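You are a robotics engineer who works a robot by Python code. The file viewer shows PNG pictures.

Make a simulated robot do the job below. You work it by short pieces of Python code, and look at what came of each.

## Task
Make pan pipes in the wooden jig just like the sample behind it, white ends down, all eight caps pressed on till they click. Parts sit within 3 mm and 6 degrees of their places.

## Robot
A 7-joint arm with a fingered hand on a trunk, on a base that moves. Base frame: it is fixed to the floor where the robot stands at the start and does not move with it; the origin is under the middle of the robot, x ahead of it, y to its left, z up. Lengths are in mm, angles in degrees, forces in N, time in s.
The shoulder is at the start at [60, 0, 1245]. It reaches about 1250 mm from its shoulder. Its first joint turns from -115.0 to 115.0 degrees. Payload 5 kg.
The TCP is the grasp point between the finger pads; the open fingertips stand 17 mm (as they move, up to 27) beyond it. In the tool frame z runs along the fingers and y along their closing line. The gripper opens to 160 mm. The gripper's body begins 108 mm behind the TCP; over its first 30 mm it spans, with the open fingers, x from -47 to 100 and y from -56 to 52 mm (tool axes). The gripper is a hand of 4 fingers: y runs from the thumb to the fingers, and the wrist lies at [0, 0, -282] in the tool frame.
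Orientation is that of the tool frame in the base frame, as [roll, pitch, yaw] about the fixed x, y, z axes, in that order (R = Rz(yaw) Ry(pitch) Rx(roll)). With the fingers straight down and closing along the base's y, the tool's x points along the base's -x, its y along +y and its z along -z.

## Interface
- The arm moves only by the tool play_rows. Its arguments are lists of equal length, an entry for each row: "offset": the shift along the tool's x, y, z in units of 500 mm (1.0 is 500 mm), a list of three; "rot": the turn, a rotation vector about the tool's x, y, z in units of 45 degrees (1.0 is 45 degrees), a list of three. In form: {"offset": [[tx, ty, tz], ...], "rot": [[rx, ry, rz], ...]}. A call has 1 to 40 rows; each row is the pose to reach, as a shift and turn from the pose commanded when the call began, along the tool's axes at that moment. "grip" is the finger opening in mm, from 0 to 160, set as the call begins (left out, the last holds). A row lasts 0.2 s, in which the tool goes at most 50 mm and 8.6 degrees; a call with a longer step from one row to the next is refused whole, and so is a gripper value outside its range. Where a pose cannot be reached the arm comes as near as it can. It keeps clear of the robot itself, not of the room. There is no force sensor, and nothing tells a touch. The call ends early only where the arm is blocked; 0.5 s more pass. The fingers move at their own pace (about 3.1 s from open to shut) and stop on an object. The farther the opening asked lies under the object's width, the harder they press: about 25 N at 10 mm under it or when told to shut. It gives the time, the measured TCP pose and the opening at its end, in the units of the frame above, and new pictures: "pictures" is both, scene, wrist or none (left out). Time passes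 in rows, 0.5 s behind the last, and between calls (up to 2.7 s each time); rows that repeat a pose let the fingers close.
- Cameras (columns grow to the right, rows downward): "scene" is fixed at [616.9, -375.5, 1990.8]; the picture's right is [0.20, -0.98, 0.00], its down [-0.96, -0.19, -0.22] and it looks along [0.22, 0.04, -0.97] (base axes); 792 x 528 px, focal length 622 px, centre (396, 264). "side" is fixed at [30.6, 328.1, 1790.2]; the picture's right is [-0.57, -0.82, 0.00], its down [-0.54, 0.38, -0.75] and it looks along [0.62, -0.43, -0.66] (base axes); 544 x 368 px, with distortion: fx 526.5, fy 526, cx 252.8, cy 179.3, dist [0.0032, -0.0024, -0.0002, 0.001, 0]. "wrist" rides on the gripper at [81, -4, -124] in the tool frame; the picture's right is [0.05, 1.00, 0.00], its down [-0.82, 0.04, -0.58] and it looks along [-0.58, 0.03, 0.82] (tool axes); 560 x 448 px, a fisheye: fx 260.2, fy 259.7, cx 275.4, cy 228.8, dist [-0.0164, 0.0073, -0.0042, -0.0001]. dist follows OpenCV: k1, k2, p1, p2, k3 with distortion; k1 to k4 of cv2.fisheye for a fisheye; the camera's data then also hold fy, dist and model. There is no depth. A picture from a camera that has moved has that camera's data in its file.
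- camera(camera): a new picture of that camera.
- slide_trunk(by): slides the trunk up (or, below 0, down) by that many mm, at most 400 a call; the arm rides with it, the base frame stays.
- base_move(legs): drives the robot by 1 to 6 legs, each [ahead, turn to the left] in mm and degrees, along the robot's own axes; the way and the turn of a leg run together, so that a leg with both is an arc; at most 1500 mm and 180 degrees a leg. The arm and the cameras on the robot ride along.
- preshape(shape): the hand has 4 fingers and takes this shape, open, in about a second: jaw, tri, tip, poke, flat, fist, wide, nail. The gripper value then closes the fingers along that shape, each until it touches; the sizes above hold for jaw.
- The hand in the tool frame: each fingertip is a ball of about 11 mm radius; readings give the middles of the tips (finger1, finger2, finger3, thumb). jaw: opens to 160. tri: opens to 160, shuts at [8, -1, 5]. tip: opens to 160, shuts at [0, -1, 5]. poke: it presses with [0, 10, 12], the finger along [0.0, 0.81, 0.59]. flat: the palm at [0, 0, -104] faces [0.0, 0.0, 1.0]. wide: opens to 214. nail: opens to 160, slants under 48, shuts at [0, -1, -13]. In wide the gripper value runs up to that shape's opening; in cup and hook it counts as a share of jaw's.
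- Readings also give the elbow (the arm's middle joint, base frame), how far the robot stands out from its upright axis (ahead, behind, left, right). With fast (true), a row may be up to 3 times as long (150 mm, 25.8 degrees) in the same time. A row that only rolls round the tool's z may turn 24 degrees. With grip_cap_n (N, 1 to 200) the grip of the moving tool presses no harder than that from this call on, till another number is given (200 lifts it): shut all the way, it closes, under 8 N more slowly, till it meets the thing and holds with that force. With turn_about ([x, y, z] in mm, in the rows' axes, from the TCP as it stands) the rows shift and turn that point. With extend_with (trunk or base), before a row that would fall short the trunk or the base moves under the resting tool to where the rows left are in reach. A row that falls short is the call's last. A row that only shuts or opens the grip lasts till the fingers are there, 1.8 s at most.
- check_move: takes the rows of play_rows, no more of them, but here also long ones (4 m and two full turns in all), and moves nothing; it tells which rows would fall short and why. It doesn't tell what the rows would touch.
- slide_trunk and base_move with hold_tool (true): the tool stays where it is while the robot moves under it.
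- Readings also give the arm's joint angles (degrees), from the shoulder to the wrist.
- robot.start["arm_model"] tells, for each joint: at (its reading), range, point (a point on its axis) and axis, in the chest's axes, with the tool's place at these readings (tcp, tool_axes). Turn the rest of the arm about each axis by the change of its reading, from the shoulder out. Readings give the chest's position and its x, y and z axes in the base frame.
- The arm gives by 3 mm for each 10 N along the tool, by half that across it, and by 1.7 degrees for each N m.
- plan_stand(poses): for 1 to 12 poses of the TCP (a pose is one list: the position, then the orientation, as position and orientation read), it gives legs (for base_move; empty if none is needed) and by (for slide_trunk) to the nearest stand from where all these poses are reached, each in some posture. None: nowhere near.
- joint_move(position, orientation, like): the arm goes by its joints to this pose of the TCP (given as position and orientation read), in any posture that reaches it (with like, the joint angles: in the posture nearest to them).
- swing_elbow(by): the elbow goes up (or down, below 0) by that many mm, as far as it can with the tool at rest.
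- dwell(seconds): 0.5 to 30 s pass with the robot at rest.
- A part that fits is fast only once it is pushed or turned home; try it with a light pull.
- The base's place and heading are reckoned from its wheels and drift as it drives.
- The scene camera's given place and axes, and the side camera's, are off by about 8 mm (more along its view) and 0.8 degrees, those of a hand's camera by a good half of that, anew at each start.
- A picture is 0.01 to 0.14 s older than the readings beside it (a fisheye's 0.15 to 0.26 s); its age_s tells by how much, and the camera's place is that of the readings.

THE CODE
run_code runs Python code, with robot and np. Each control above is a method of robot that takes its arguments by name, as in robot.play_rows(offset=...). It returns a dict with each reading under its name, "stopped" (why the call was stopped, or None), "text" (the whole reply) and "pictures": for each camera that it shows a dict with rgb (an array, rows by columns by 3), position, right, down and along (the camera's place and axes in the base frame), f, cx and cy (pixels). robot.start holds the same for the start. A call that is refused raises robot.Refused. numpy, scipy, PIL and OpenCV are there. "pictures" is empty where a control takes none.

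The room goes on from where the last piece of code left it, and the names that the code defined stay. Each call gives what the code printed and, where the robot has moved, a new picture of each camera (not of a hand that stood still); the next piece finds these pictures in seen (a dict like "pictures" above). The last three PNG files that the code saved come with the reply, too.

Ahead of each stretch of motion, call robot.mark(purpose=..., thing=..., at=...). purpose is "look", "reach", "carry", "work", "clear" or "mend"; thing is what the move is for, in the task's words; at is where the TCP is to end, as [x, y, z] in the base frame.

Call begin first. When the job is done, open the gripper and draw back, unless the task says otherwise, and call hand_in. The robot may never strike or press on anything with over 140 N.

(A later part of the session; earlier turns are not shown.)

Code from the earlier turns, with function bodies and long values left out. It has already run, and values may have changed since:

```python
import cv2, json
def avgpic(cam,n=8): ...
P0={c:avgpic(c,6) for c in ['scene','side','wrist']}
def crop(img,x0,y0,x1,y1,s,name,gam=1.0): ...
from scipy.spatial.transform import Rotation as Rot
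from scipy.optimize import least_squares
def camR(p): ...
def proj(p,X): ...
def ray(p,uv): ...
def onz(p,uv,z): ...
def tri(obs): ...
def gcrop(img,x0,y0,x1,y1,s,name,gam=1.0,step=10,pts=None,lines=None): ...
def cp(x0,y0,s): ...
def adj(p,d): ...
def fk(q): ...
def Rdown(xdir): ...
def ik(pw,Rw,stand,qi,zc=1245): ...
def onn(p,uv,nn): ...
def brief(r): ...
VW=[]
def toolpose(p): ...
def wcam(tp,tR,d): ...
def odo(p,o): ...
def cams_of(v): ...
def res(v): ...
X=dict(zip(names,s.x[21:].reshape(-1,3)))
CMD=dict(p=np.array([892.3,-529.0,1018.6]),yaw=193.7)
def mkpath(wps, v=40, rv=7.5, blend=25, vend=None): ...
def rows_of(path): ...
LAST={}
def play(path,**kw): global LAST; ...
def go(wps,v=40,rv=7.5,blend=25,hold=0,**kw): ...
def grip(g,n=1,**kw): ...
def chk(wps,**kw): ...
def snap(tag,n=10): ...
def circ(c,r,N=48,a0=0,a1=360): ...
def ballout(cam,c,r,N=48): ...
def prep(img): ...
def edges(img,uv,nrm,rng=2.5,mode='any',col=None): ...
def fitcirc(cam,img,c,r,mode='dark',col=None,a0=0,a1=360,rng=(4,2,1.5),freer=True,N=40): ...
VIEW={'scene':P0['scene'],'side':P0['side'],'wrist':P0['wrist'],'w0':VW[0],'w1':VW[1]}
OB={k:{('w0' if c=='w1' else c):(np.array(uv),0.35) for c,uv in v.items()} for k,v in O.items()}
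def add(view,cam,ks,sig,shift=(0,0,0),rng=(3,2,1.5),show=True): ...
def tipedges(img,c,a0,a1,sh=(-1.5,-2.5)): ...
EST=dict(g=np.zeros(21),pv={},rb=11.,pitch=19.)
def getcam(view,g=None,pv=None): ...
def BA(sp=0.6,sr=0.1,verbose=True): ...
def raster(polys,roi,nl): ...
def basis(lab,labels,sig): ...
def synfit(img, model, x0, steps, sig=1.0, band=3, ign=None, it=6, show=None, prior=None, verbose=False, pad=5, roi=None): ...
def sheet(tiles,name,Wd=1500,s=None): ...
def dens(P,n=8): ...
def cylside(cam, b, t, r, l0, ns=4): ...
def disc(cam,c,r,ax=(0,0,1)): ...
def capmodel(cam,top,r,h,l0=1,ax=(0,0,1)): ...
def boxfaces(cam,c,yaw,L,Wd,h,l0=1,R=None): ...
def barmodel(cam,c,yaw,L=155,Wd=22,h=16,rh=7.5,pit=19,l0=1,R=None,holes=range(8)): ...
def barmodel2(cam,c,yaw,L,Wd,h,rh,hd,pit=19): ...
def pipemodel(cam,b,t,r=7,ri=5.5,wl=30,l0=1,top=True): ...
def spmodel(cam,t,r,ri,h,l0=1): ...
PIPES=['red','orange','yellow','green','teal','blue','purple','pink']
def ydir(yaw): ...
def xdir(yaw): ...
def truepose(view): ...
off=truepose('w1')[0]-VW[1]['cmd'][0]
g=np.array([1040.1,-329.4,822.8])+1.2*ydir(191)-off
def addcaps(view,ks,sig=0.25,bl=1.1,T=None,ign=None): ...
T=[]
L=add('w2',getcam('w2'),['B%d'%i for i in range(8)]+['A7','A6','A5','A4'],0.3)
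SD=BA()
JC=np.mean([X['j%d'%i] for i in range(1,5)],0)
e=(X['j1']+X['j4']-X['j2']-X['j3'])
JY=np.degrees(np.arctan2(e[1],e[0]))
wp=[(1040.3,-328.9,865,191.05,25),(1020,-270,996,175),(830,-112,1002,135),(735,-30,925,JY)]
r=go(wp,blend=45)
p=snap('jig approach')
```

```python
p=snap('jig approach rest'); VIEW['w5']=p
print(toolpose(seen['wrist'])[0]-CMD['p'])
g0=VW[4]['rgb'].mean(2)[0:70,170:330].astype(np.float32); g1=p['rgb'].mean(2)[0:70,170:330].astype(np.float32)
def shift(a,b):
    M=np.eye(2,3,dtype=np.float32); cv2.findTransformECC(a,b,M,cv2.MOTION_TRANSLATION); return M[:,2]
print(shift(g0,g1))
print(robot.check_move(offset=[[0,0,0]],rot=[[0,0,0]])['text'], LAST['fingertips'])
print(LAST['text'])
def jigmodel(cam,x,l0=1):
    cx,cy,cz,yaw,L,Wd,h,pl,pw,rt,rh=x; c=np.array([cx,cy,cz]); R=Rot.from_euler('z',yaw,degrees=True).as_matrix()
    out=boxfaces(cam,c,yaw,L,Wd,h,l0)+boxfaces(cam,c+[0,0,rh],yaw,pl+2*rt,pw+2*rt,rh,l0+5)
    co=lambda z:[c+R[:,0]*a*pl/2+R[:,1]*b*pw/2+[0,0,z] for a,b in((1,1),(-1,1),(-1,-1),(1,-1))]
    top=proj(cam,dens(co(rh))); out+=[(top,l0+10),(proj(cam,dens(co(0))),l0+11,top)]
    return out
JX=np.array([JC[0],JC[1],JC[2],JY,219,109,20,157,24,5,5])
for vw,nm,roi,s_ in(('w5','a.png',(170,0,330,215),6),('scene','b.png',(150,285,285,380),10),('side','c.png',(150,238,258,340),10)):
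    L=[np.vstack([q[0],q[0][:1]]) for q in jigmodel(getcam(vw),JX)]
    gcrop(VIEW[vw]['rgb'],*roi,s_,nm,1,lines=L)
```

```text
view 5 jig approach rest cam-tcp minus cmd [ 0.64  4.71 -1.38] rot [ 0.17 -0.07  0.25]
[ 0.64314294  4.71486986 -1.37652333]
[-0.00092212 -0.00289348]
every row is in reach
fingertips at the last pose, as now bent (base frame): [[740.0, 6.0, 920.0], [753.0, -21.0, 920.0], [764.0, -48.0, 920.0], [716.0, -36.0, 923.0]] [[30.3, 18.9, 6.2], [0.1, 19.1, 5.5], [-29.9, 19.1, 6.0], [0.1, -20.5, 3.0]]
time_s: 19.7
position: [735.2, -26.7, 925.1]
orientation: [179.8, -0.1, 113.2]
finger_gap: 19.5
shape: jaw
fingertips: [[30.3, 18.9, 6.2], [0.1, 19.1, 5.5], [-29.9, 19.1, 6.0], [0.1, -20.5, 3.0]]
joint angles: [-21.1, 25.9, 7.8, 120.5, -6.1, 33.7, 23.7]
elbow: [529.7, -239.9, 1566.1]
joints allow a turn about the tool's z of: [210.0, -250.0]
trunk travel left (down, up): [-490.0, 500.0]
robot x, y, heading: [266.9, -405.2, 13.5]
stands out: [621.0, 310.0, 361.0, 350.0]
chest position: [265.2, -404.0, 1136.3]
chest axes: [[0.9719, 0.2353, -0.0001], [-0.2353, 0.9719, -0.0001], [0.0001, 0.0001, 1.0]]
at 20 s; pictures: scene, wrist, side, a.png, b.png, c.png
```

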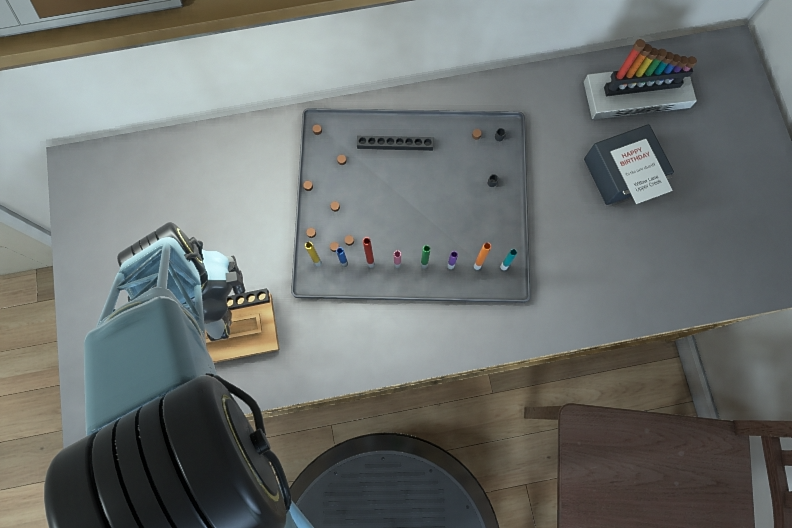

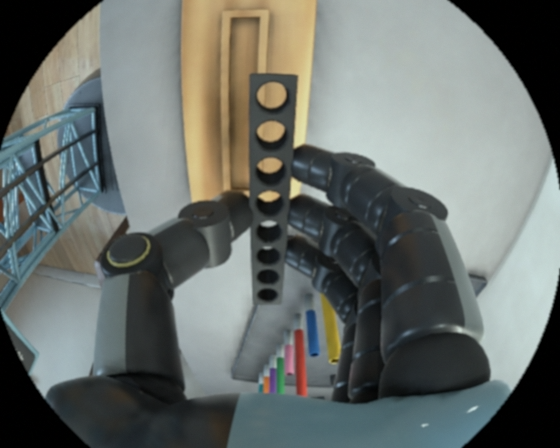

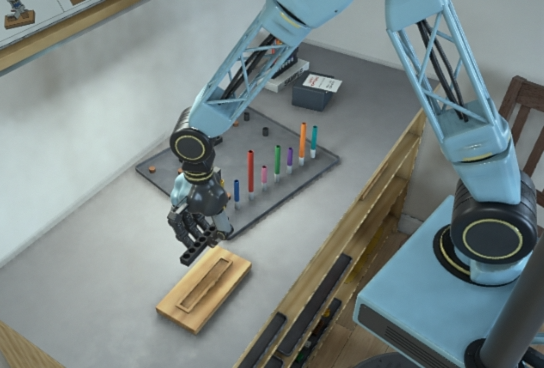

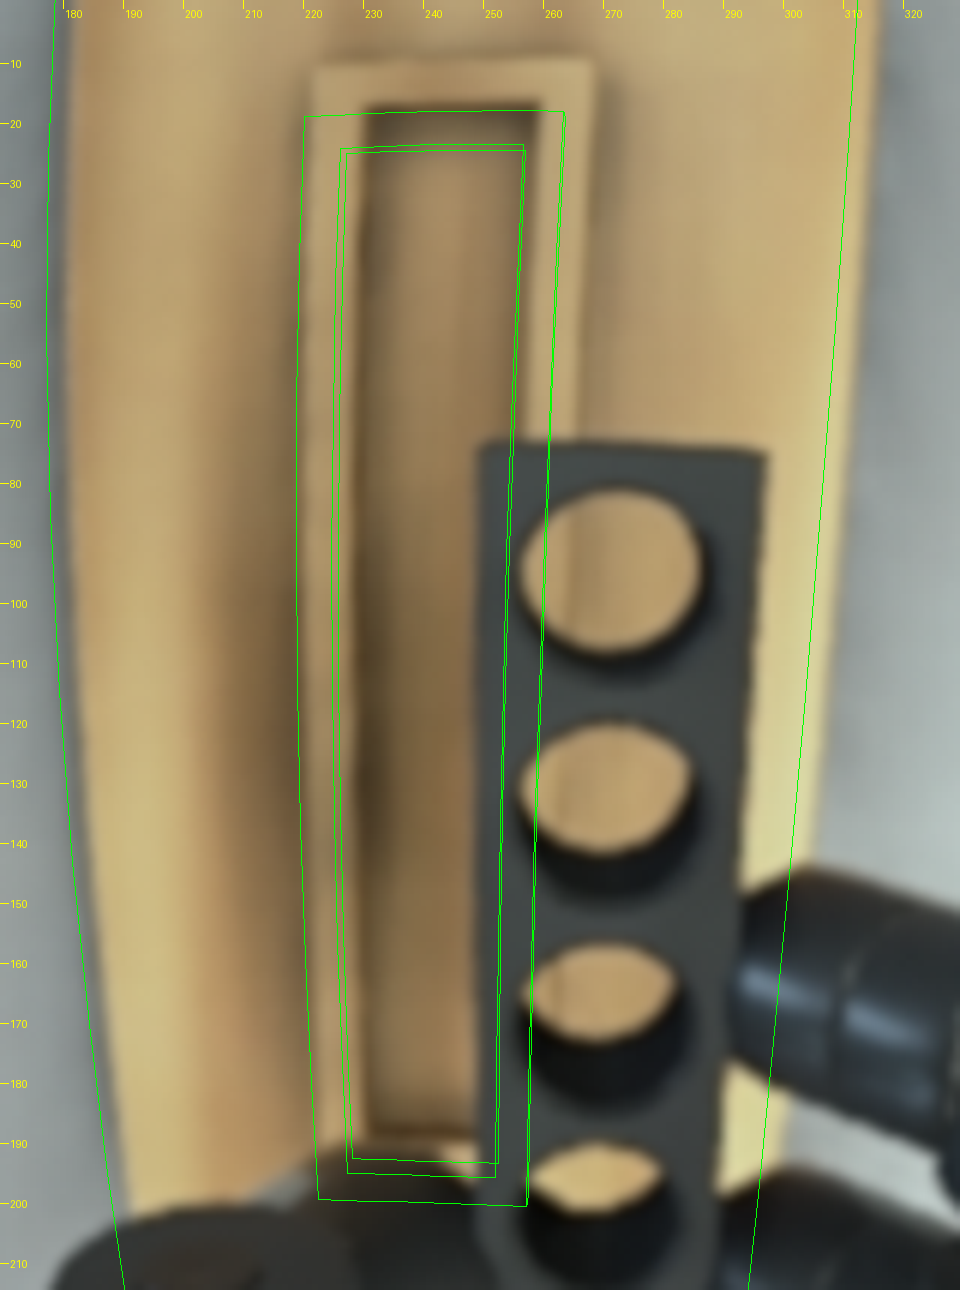

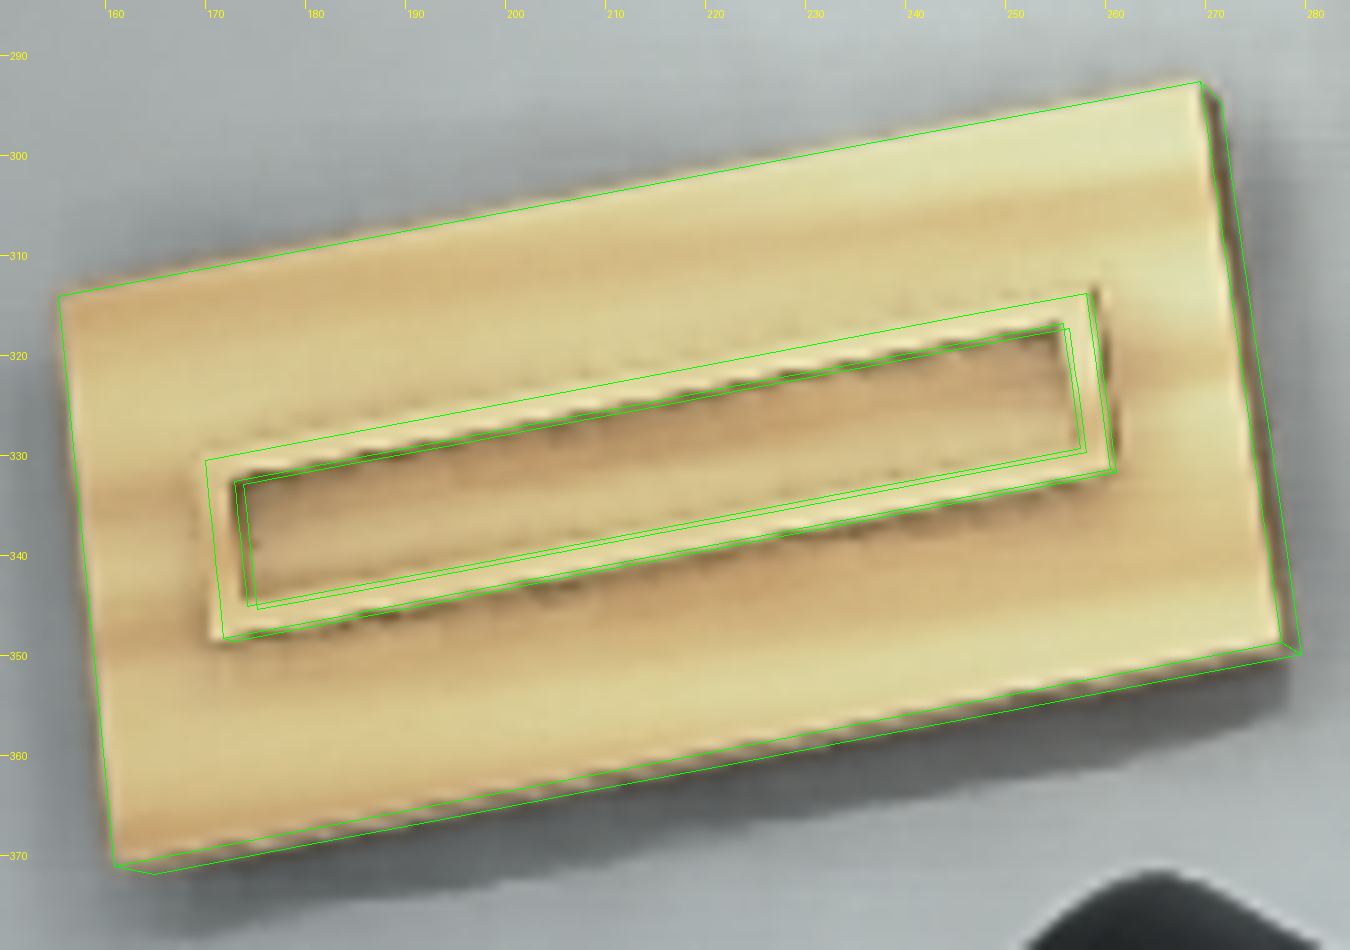

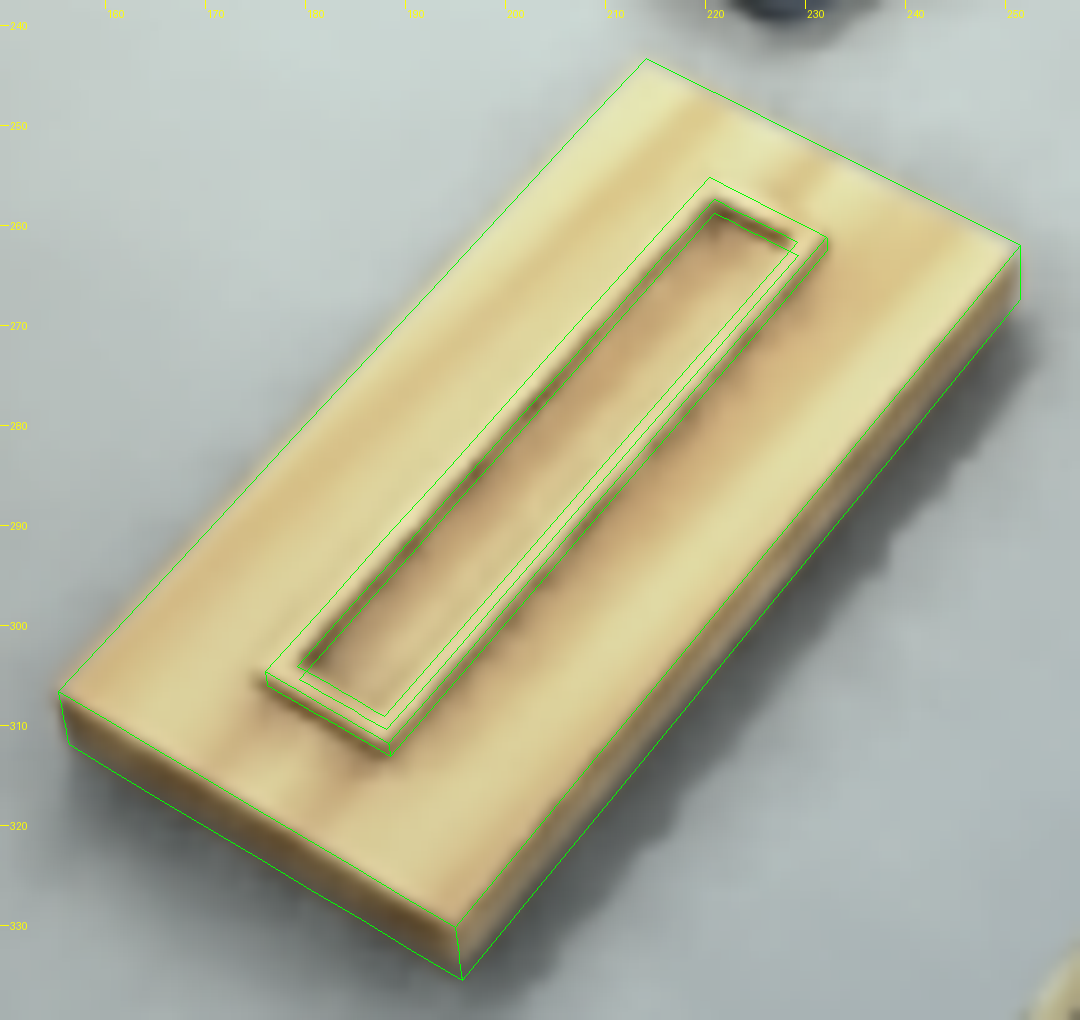

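```python
r=robot.dwell(seconds=0.5); LAST=r; print(np.array(r['position'])-CMD['p'],r['orientation'],r['time_s'])
p=snap('jig approach dwell'); VIEW['w6']=p
g2=p['rgb'].mean(2)[0:70,170:330].astype(np.float32); print(shift(g0,g2))
L=[np.vstack([q[0],q[0][:1]]) for q in jigmodel(getcam('w6'),JX)]
gcrop(p['rgb'],170,0,330,215,6,'a.png',1,lines=L)
cam=getcam('w6')
L=[proj(cam,circ(X[k],7)) for k in PIPES]+[proj(cam,circ([X[k][0],X[k][1],835.5],7)) for k in PIPES]+[proj(cam,circ([X[k][0],X[k][1],805.5],7)) for k in PIPES]
gcrop(p['rgb'],220,280,360,400,9,'b.png',0.8,lines=L)
```

```text
[0.  3.4 0.2] [179.7, -0.2, 113.3] 20.2
view 6 jig approach dwell cam-tcp minus cmd [ 0.43  4.8  -1.26] rot [ 0.24 -0.06  0.33]
[-2.2370212  2.3277721]
at 20 s; pictures: scene, wrist, side, a.png, b.png
```

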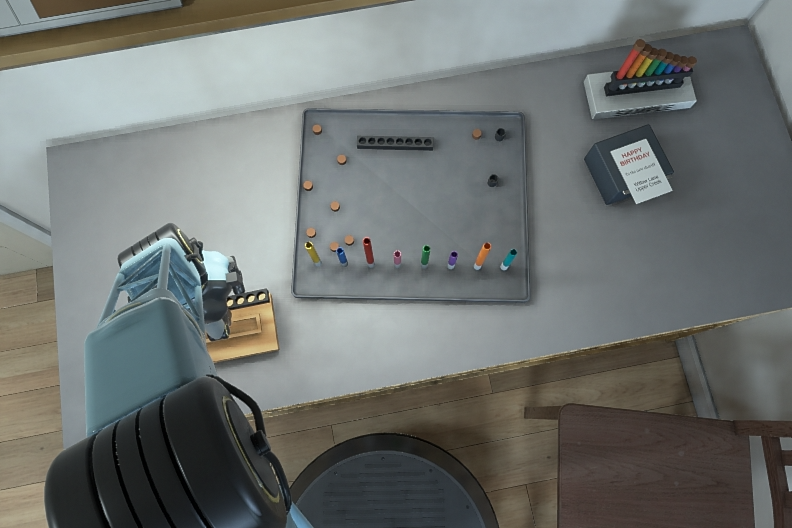

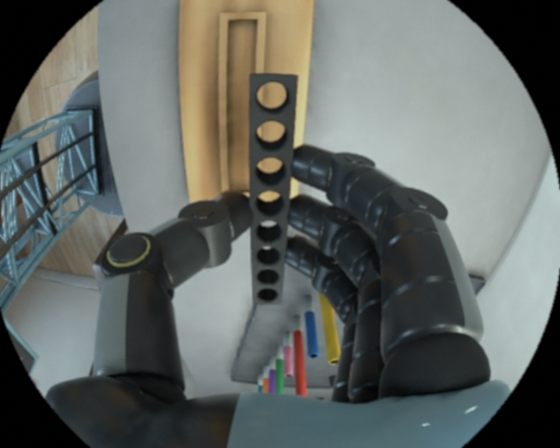

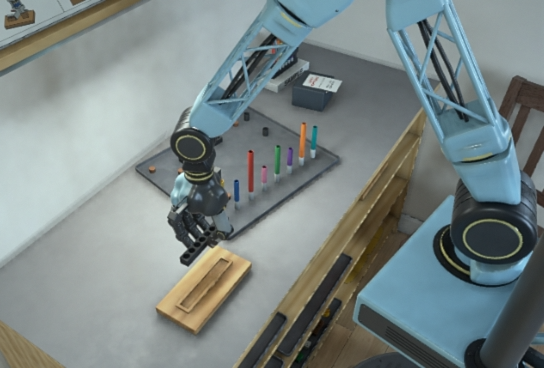

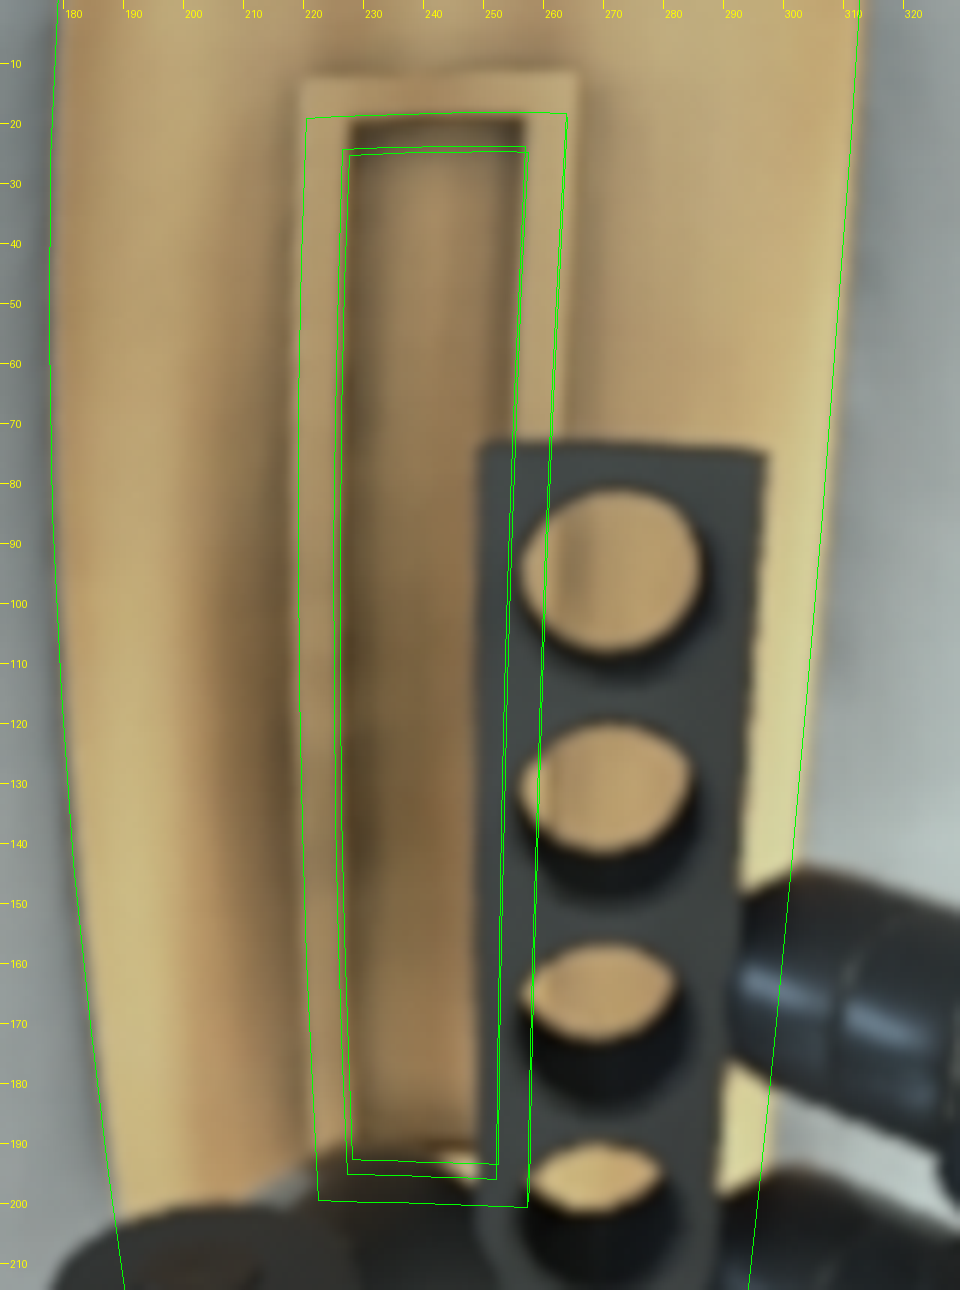

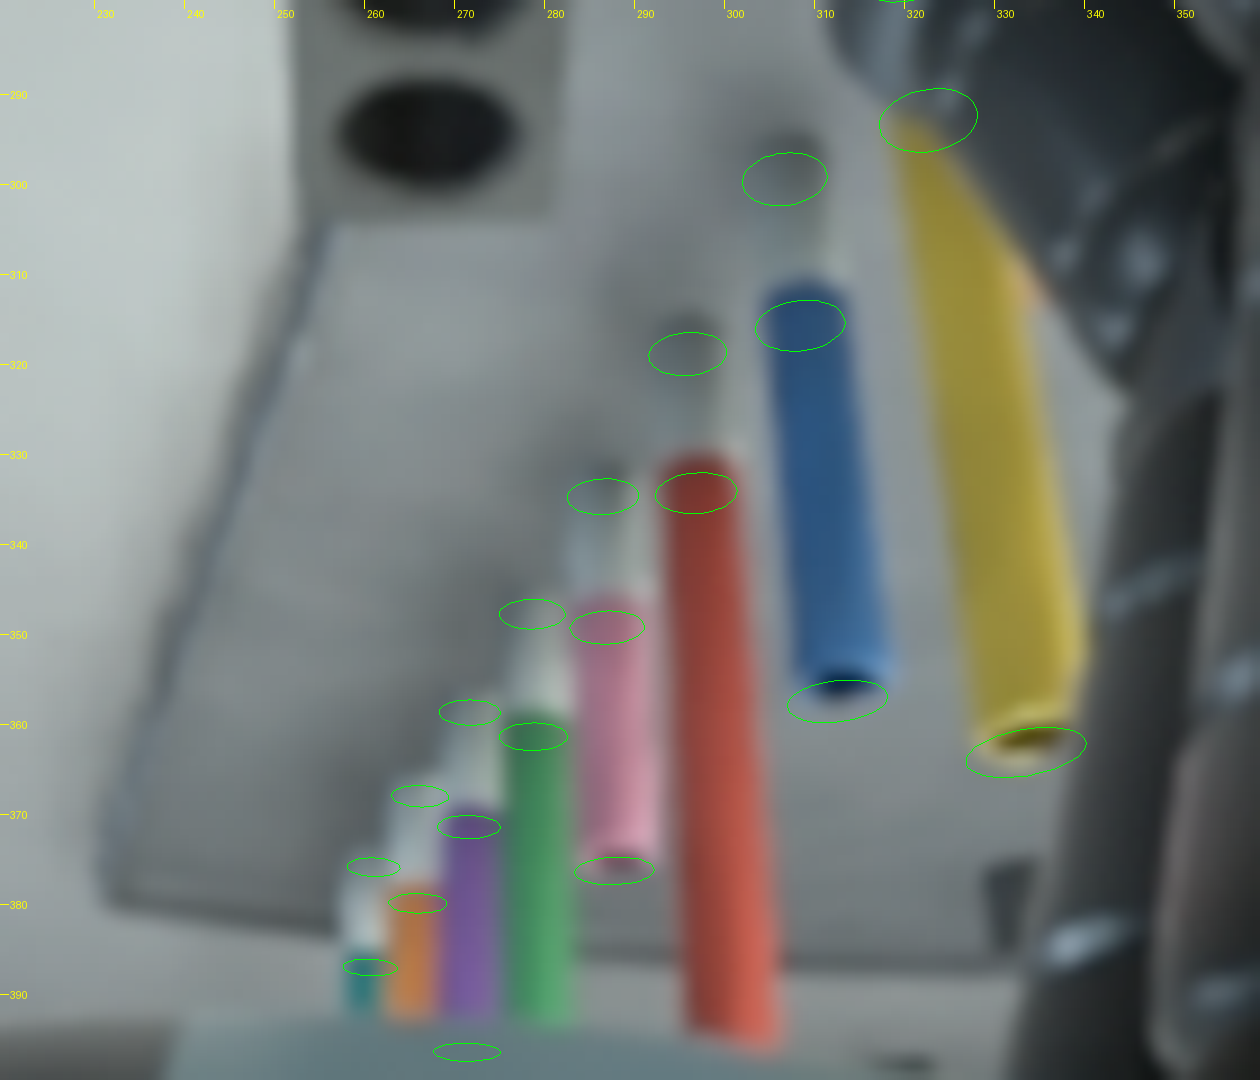

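```python
def jigedges(x,inner=True):
    cx,cy,cz,yaw,L,Wd,h,pl,pw,rt,rh=x; c=np.array([cx,cy,cz]); R=Rot.from_euler('z',yaw,degrees=True).as_matrix(); E=[]
    for (a,b,z,mode) in((L,Wd,0,'board'),(pl+2*rt,pw+2*rt,rh,'light'))+(((pl,pw,rh,'dark'),) if inner else ()):
        for ax,sg in((0,1),(0,-1),(1,1),(1,-1)):
            hl=(b if ax==0 else a)/2; n_=int(24 if ax==1 else (16 if mode=='board' else 8)); t=np.linspace(-hl+3,hl-3,n_) if False else np.linspace(-1,1,n_)*(hl-3)
            P=c+[0,0,z]+R[:,ax]*sg*(a if ax==0 else b)/2+np.outer(t,R[:,1-ax]); E.append((P,R[:,ax]*sg,R[:,1-ax],mode))
    return E
def jigobs(cam,img,x,rng,occ=None,inner=True,thr=2.0):
    img=prep(img); out=[]
    for j,(P,no,tg,mode) in enumerate(jigedges(x,inner)):
        uv=proj(cam,P); t=proj(cam,P+0.1*tg)-uv; nr=np.stack([t[:,1],-t[:,0]],1); nr/=np.linalg.norm(nr,axis=1)[:,None]; nr*=np.sign((nr*(proj(cam,P+0.1*no)-uv)).sum(1))[:,None]
        side_vis=(cam['position']-P[len(P)//2])@no>0
        if mode=='board': d,w_=edges(img,uv,nr,rng,'light') if side_vis else edges(img,uv,nr,rng,'col',[1,0.3,-1.3])
        else: d,w_=edges(img,uv,nr,rng,mode)
        q=uv+d[:,None]*nr; ok=(w_>thr)&(q[:,0]>3)&(q[:,1]>3)&(q[:,0]<img.shape[1]-4)&(q[:,1]<img.shape[0]-4)
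        if occ is not None: ok&=~occ[np.clip(q[:,1].round().astype(int),0,img.shape[0]-1),np.clip(q[:,0].round().astype(int),0,img.shape[1]-1)]
        out.append((j,ok,q,nr))
    return out
def jigres(cam,x,ob,inner=True):
    E=jigedges(x,inner); return np.concatenate([((proj(cam,E[j][0])-q)*nr).sum(1)[ok] for j,ok,q,nr in ob])
def darkocc(img,th=95,d=4):
    a=img.astype(float); m=(a.mean(2)<th)&(a[...,0]-a[...,2]<22); m=cv2.morphologyEx(m.astype(np.uint8),cv2.MORPH_CLOSE,np.ones((9,9),np.uint8))
    return cv2.dilate(m,cv2.getStructuringElement(cv2.MORPH_ELLIPSE,(2*d+1,2*d+1)))>0
def cmdcam(view,d=np.zeros(6)):
    p,y=VIEW[view]['cmd']; return wcam(p+d[:3],Rot.from_rotvec(np.radians(d[3:6])).as_matrix()@Rdown(y),EST['g'][12:18])
occ=darkocc(VW[6]['rgb']); occ[70:310,244:302]=True
JX=np.array([JC[0],JC[1],JC[2],JY,219.5,109.5,20,157,23.5,6,5]); dv=np.zeros(6); ds=np.zeros(3)
def shcam(c,d): q=dict(c); q['position']=c['position']+d; return q
for rng in(3,2,1.5,1.5):
    o1=jigobs(getcam('scene'),P0['scene']['rgb'],JX,min(rng,1.25)); o2=jigobs(shcam(getcam('side'),ds),P0['side']['rgb'],JX,min(rng,1.25)); o3=jigobs(cmdcam('w6',dv),VW[6]['rgb'],JX,rng,occ)
    def f(v):
        x=v[:11]; return np.r_[jigres(getcam('scene'),x,o1)/.4,jigres(shcam(getcam('side'),v[17:20]),x,o2)/.5,jigres(cmdcam('w6',v[11:17]),x,o3)/.3,v[11:17]/[2,2,2,.1,.1,.2],v[17:20]/.3,(x[6]-20),(x[10]-5)/1]
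    s=least_squares(f,np.r_[JX,dv,ds],loss='soft_l1'); JX=s.x[:11]; dv=s.x[11:17]; ds=s.x[17:20]; print(JX.round(2),dv.round(2),ds.round(2),np.sqrt(np.mean(s.fun**2)).round(2))
gcrop(VW[6]['rgb'],170,0,330,215,6,'a.png',1,pts=np.vstack([q[ok] for j,ok,q,nr in o3]),lines=[proj(cmdcam('w6',dv),e[0]) for e in jigedges(JX)])
# bar in the hand (frame: tool at the origin, pointing down, yaw 0)
hc=wcam(np.zeros(3),Rdown(0),EST['g'][12:18]); T=[]
ign=np.zeros((448,560),bool); ign[140:285,283:]=True; ign[186:250,:254]=True
def barR(yaw,pitch,roll): return Rot.from_euler('xyz',[roll,pitch,yaw],degrees=True).as_matrix()
x,sd,rms=synfit(VW[6]['rgb'],lambda x:barmodel(hc,x[:3],0,x[5],x[6],x[7],x[8],19,R=barR(x[3],x[4],0)),[0,1,0,0,0,155,21.5,16,7.5],[.2,.2,.3,.2,.3,.4,.3,.4,.2],sig=1.1,band=2,ign=ign,show=T,it=12); print(x.round(2),sd.round(2),rms); BH=x
sheet(T,'b.png',s=5)
```

```text
[ 6.9149e+02 -5.0000e-01  8.2415e+02  1.1309e+02  2.1938e+02  1.1030e+02
  2.0000e+01  1.5718e+02  2.3640e+01  6.2400e+00  7.0300e+00] [ 3.1   1.11 -0.78  0.01  0.9   0.16] [-0.29 -0.31  0.01] 0.79
[ 6.9149e+02 -5.0000e-01  8.2415e+02  1.1308e+02  2.1937e+02  1.1026e+02
  2.0000e+01  1.5713e+02  2.3610e+01  6.2700e+00  7.0200e+00] [ 3.17  1.09 -0.94  0.01  0.95  0.15] [-0.28 -0.31  0.01] 0.79
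[ 6.9149e+02 -5.0000e-01  8.2415e+02  1.1308e+02  2.1937e+02  1.1026e+02
  2.0000e+01  1.5713e+02  2.3610e+01  6.2700e+00  7.0200e+00] [ 3.17  1.09 -0.94  0.01  0.95  0.15] [-0.28 -0.31  0.01] 0.79
[ 6.9149e+02 -5.0000e-01  8.2415e+02  1.1308e+02  2.1937e+02  1.1026e+02
  2.0000e+01  1.5713e+02  2.3610e+01  6.2700e+00  7.0200e+00] [ 3.17  1.09 -0.94  0.01  0.95  0.15] [-0.28 -0.31  0.01] 0.79
[-7.2000e-01  2.6600e+00  1.3900e+00  6.8000e-01  1.3000e-01  1.5652e+02
  2.1810e+01  1.6300e+01  7.5400e+00] [0.03 0.02 0.07 0.02 0.06 0.13 0.06 0.09 0.02] 7.506655539415291
at 20 s; pictures: a.png, b.png
```

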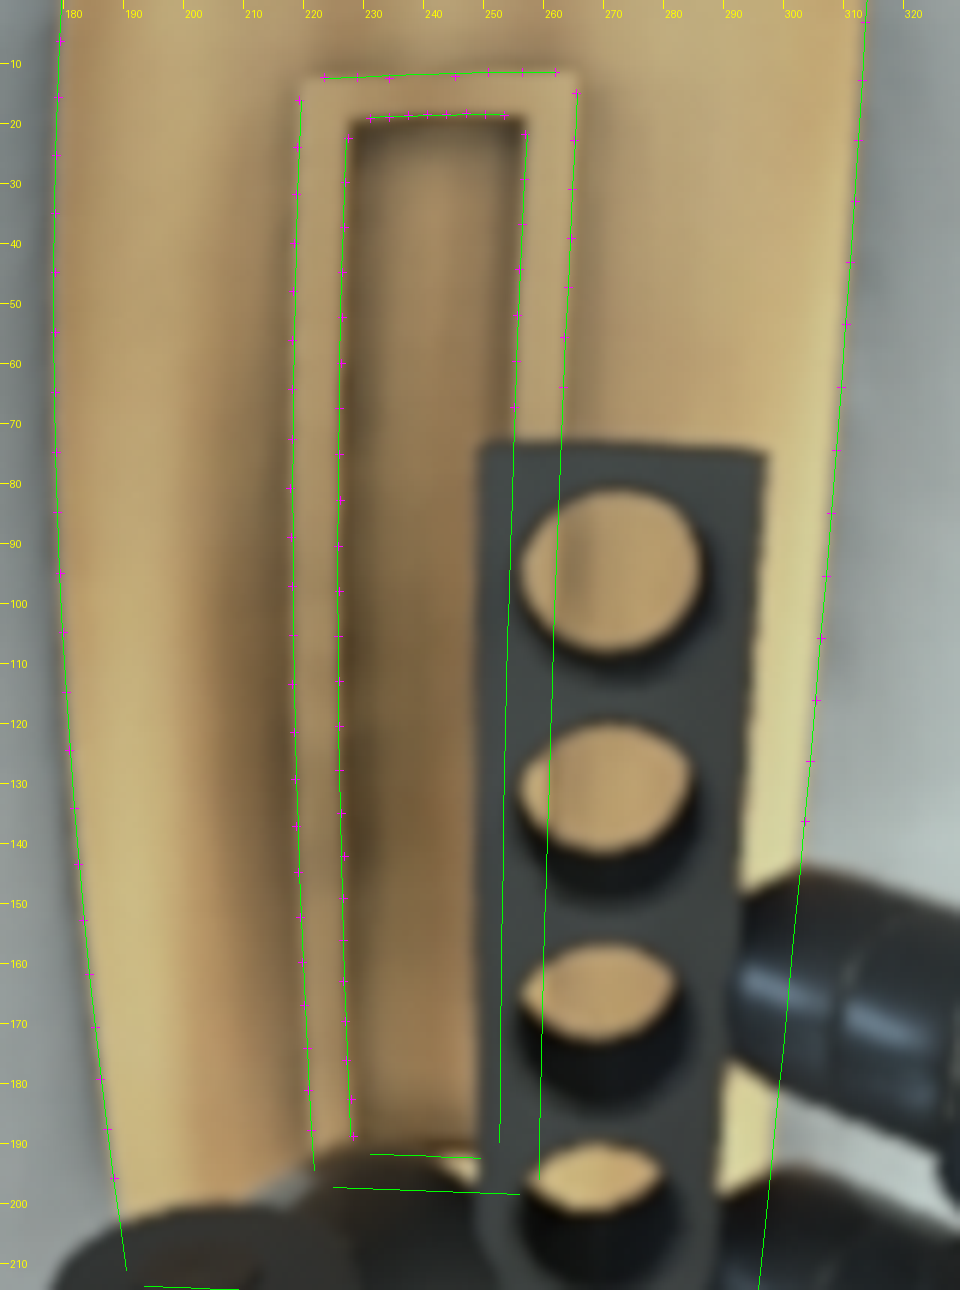

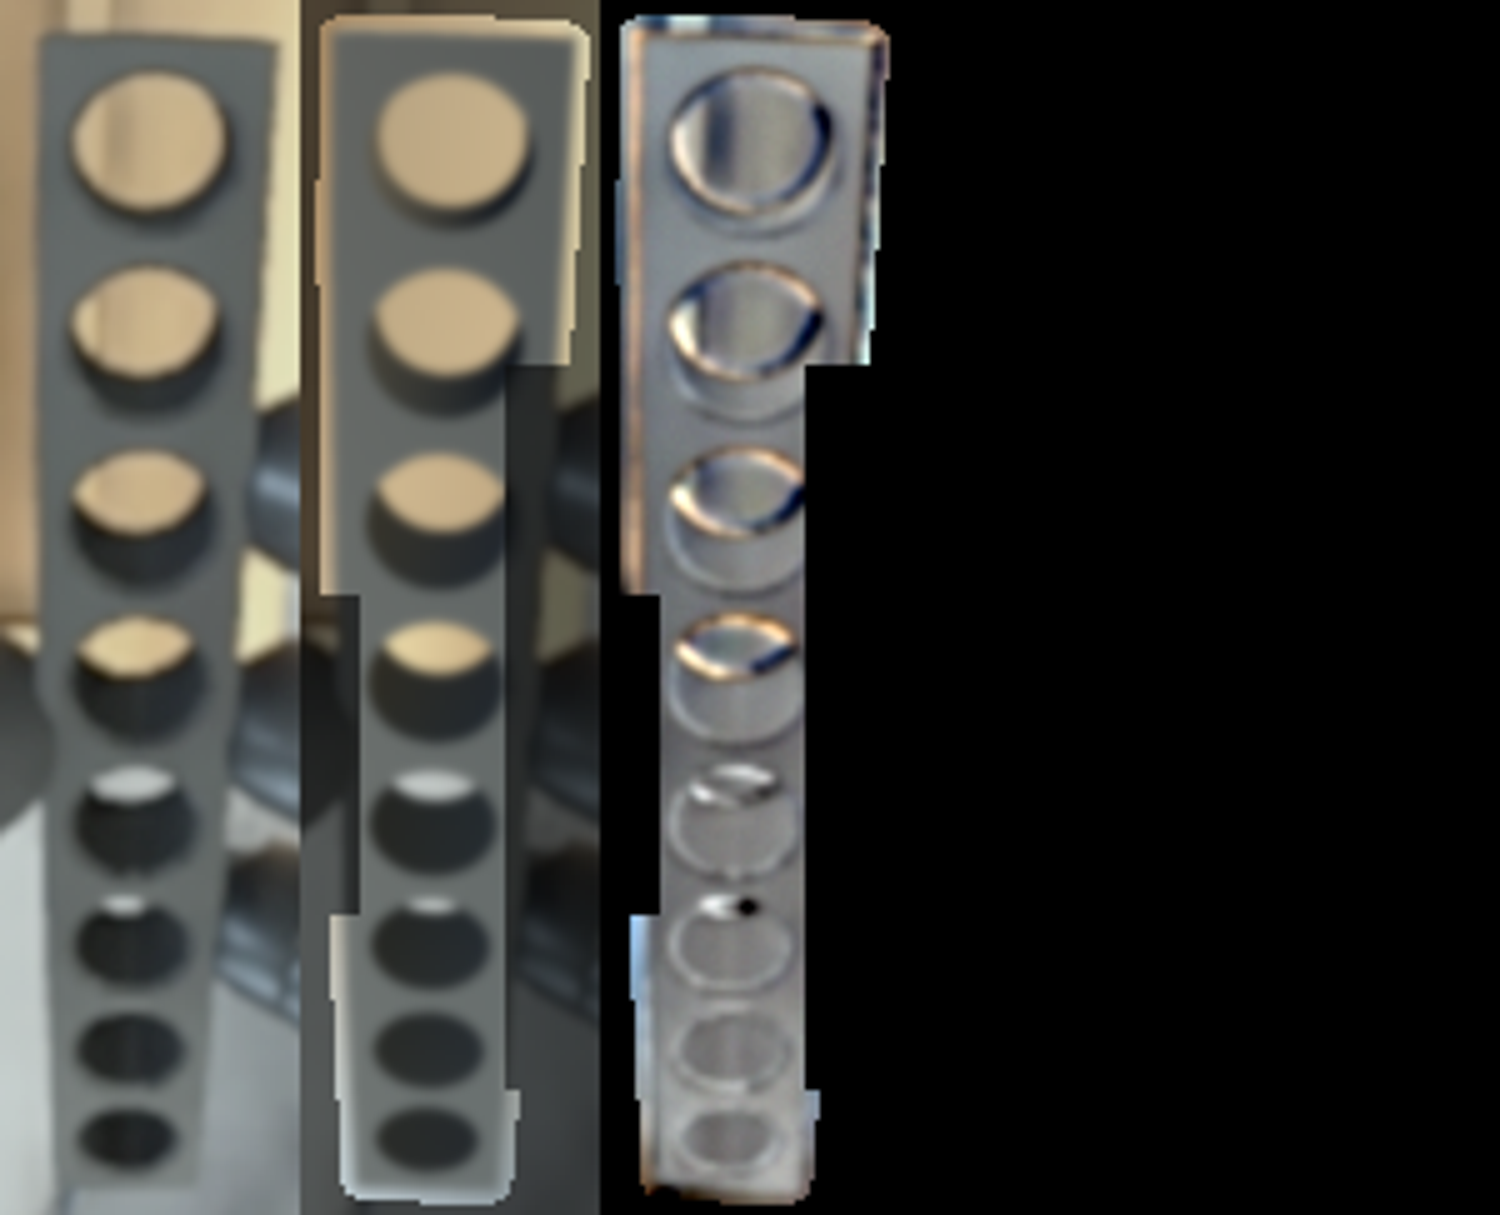

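```python
np.set_printoptions(suppress=True,linewidth=160)
def rob(r,c=1.5): return np.sign(r)*c*np.sqrt(2*(np.sqrt(1+(r/c)**2)-1))
for rng in(2,1.5):
    o3=jigobs(cmdcam('w6',dv),VW[6]['rgb'],JX,rng,occ)
    def f(v):
        x=v[:11]; return np.r_[rob(jigres(getcam('scene'),x,o1)/.6),rob(jigres(shcam(getcam('side'),v[17:20]),x,o2)/.7),rob(jigres(cmdcam('w6',v[11:17]),x,o3)/.6),v[11:17]/[2,2,2,.1,.1,.2],v[17:20]/.3,(x[6]-20),(x[10]-5)/1]
    s=least_squares(f,np.r_[JX,dv,ds]); JX=s.x[:11]; dv=s.x[11:17]; ds=s.x[17:20]; print(JX.round(2),dv.round(2),ds.round(2),np.sqrt(np.mean(s.fun**2)).round(2))
E=jigedges(JX); cam=cmdcam('w6',dv)
for j,ok,q,nr in o3:
    if ok.any(): print(j,E[j][3],ok.sum(),((proj(cam,E[j][0])-q)*nr).sum(1)[ok].round(1))
T=[]
x,sd,rms=synfit(VW[6]['rgb'],lambda x:barmodel(hc,x[:3],0,x[5],x[6],x[7],x[8],19,R=barR(x[3],x[4],x[9])),np.r_[BH,0],[.2,.2,.3,.2,.3,.4,.3,.4,.2,.8],sig=0.8,band=2,ign=ign,show=T,it=12); print(x.round(2),sd.round(2),rms); BH=x
x,sd,rms=synfit(VW[2]['rgb'],lambda x:barmodel(hc,x[:3],0,x[5],x[6],x[7],x[8],19,R=barR(x[3],x[4],x[9])),np.r_[-1,1,0,0,0,156,21.8,16,7.5,0],[.2,.2,.3,.2,.3,.4,.3,.4,.2,.8],sig=0.8,band=2,ign=ign,show=T,it=12); print(x.round(2),sd.round(2),rms)
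sheet(T,'b.png',s=4)
```

```text
[691.48  -0.5  824.12 113.06 219.37 110.23  20.   157.29  23.82   6.14   6.95] [ 1.7   1.11  0.17 -0.    0.08  0.15] [-0.27 -0.26 -0.06] 0.44
[691.48  -0.5  824.12 113.06 219.37 110.23  20.   157.29  23.82   6.14   6.95] [ 1.7   1.11  0.18 -0.    0.08  0.15] [-0.27 -0.26 -0.06] 0.44
2 board 21 [ 0.1 -0.  -0.1  0.1  0.  -0.1  0.1  0.1  0.1  0.1  0.3  0.3  0.3  0.4  0.4  0.5  0.5  0.6  0.5  0.6  0.5]
3 board 14 [-0.3 -0.4 -0.3 -0.3 -0.3 -0.3 -0.2 -0.2 -0.3 -0.3 -0.3 -0.2 -0.1 -0.1]
4 light 7 [-0.3 -0.1 -0.2  0.3  0.5  0.  -0.2]
6 light 23 [-0.3 -0.4 -0.2 -0.3 -0.3 -0.4 -0.5 -0.4 -0.3 -0.3 -0.5 -0.3 -0.4 -0.4 -0.5 -0.3 -0.3 -0.3 -0.4 -0.5 -0.3 -0.3 -0.4]
7 light 7 [0.1 0.2 0.1 0.  0.1 0.2 0.3]
8 dark 8 [ 0.2  0.  -0.1 -0.1 -0.2 -0.1  0.1  0.2]
10 dark 24 [ 0.4  0.3 -0.2 -0.1 -0.3 -0.1  0.2  0.5  0.2 -0.   0.1  0.2  0.1  0.2  0.   0.3  0.1  0.1  0.3  0.3  0.1  0.2  0.2  0.4]
11 dark 7 [0.4 0.4 0.5 0.5 0.4 0.3 0.6]
[ -0.77   2.42   1.15   0.54   0.23 156.44  21.6   16.24   7.6    3.33] [0.02 0.02 0.05 0.02 0.04 0.12 0.04 0.06 0.01 0.07] 5.9855534685696234
[ -0.35   0.69   0.16   0.47  -2.01 149.7   14.82  11.68   7.66  -3.73] [0.07 0.04 0.14 0.04 0.11 0.31 0.14 0.25 0.03 0.48] 5.928090493362302
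at 20 s; pictures: b.png
```

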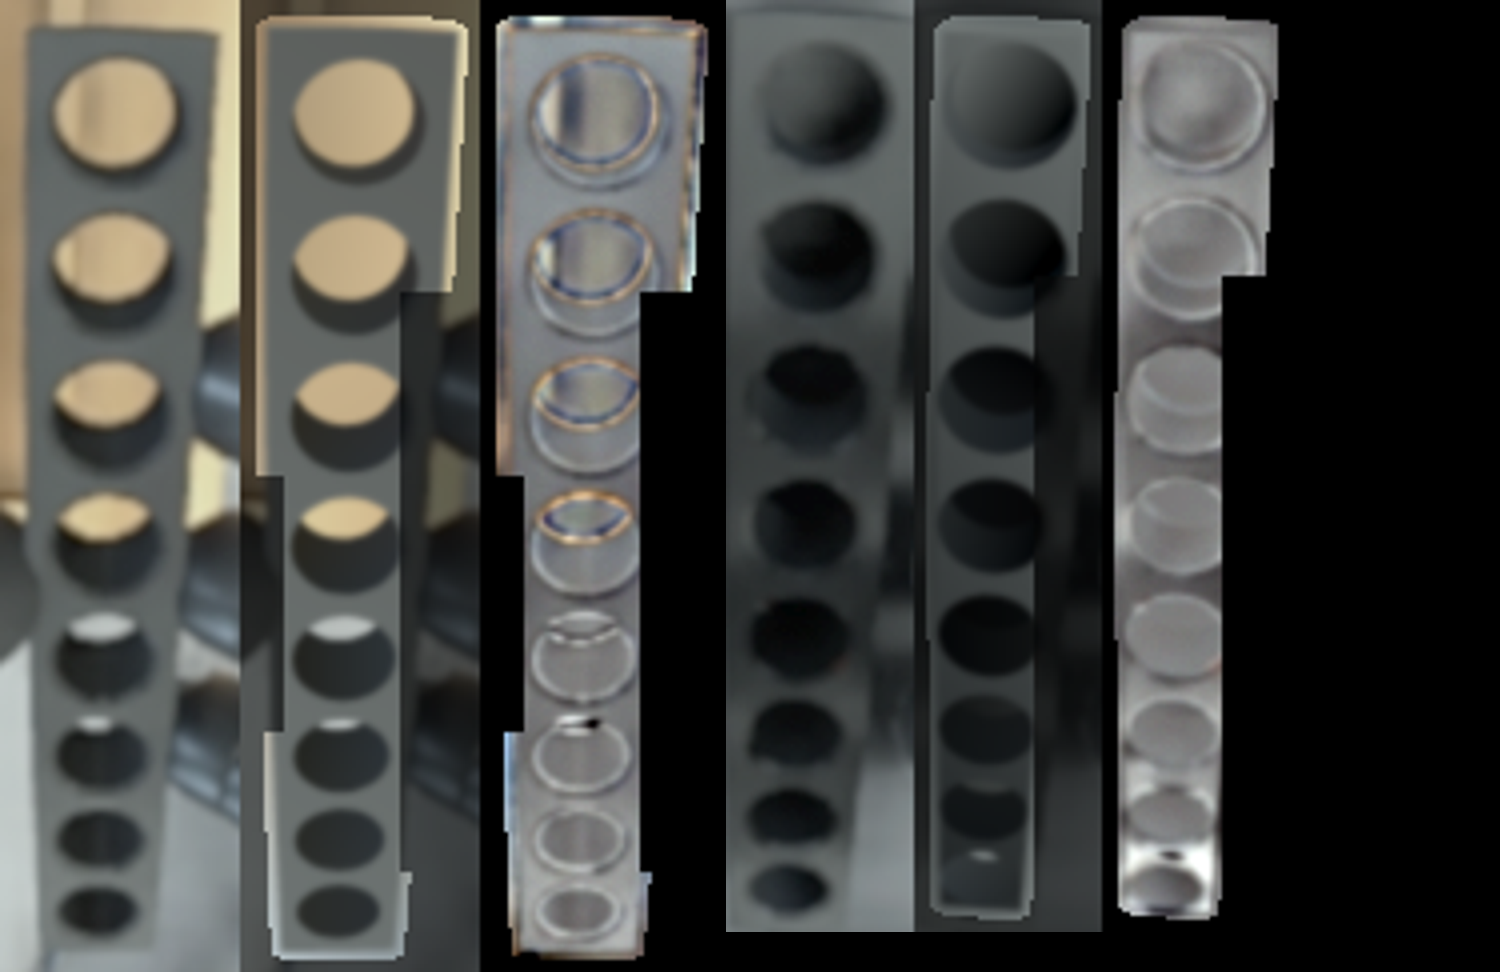

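```python
def lin(img,g): return 255*(img/255.)**g
for gm in (1,1.5,2.2):
    for sg in (0.9,1.1,1.3):
        x,sd,rms=synfit(lin(VW[6]['rgb'],gm),lambda x:barmodel(hc,x[:3],0,x[5],x[6],x[7],x[8],19,R=barR(x[3],x[4],x[9])),BH,[.2,.2,.3,.2,.3,.4,.3,.4,.2,.8],sig=sg,band=2,ign=ign,it=4); print(gm,sg,x.round(2),round(rms,2))
cam=getcam('w2')
for gm in (1,1.5,2.2):
    for sg in (0.9,1.1,1.3):
        x,sd,rms=synfit(lin(VW[2]['rgb'],gm),lambda x:capmodel(cam,[x[0],x[1],X['c4'][2]],x[2],x[3]),[X['c4'][0],X['c4'][1],8.7,12],[.3,.3,.3,.5],band=2,sig=sg); print(gm,sg,x.round(2),round(rms,2))
```

```text
1 0.9 [ -0.76   2.41   1.2    0.55   0.21 156.47  21.61  16.28   7.6    3.36] 5.84
1 1.1 [ -0.76   2.4    1.24   0.55   0.17 156.77  21.68  16.33   7.61   3.38] 5.68
1 1.3 [ -0.78   2.43   1.28   0.51   0.16 157.18  21.72  16.42   7.6    3.37] 5.96
1.5 0.9 [ -0.78   2.42   1.22   0.53   0.23 156.67  21.75  16.7    7.58   3.49] 4.94
1.5 1.1 [ -0.77   2.42   1.3    0.5    0.18 156.83  21.74  16.8    7.59   3.56] 4.94
1.5 1.3 [ -0.74   2.46   1.54   0.48   0.12 157.15  21.79  17.08   7.61   3.44] 5.26
2.2 0.9 [ -0.75   2.41   1.35   0.53   0.21 156.68  21.83  17.1    7.51   3.59] 3.72
2.2 1.1 [ -0.81   2.44   1.29   0.51   0.21 157.42  21.96  17.21   7.52   3.54] 3.84
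2.2 1.3 [ -0.73   2.43   1.6    0.54   0.13 157.45  22.07  17.43   7.53   3.52] 4.13
1 0.9 [ 984.61 -158.39    8.61   12.06] 2.23
1 1.1 [ 984.64 -158.23    8.68   12.29] 2.16
1 1.3 [ 984.67 -158.12    8.74   12.48] 2.6
1.5 0.9 [ 984.64 -158.03    8.69   12.49] 1.96
1.5 1.1 [ 984.64 -157.95    8.73   12.67] 1.89
1.5 1.3 [ 984.67 -157.79    8.81   12.91] 2.23
2.2 0.9 [ 984.62 -157.77    8.66   12.92] 1.66
2.2 1.1 [ 984.65 -157.7     8.71   13.13] 1.61
2.2 1.3 [ 984.69 -157.59    8.79   13.33] 1.85
at 20 s; pictures: none, as the robot has not moved
```

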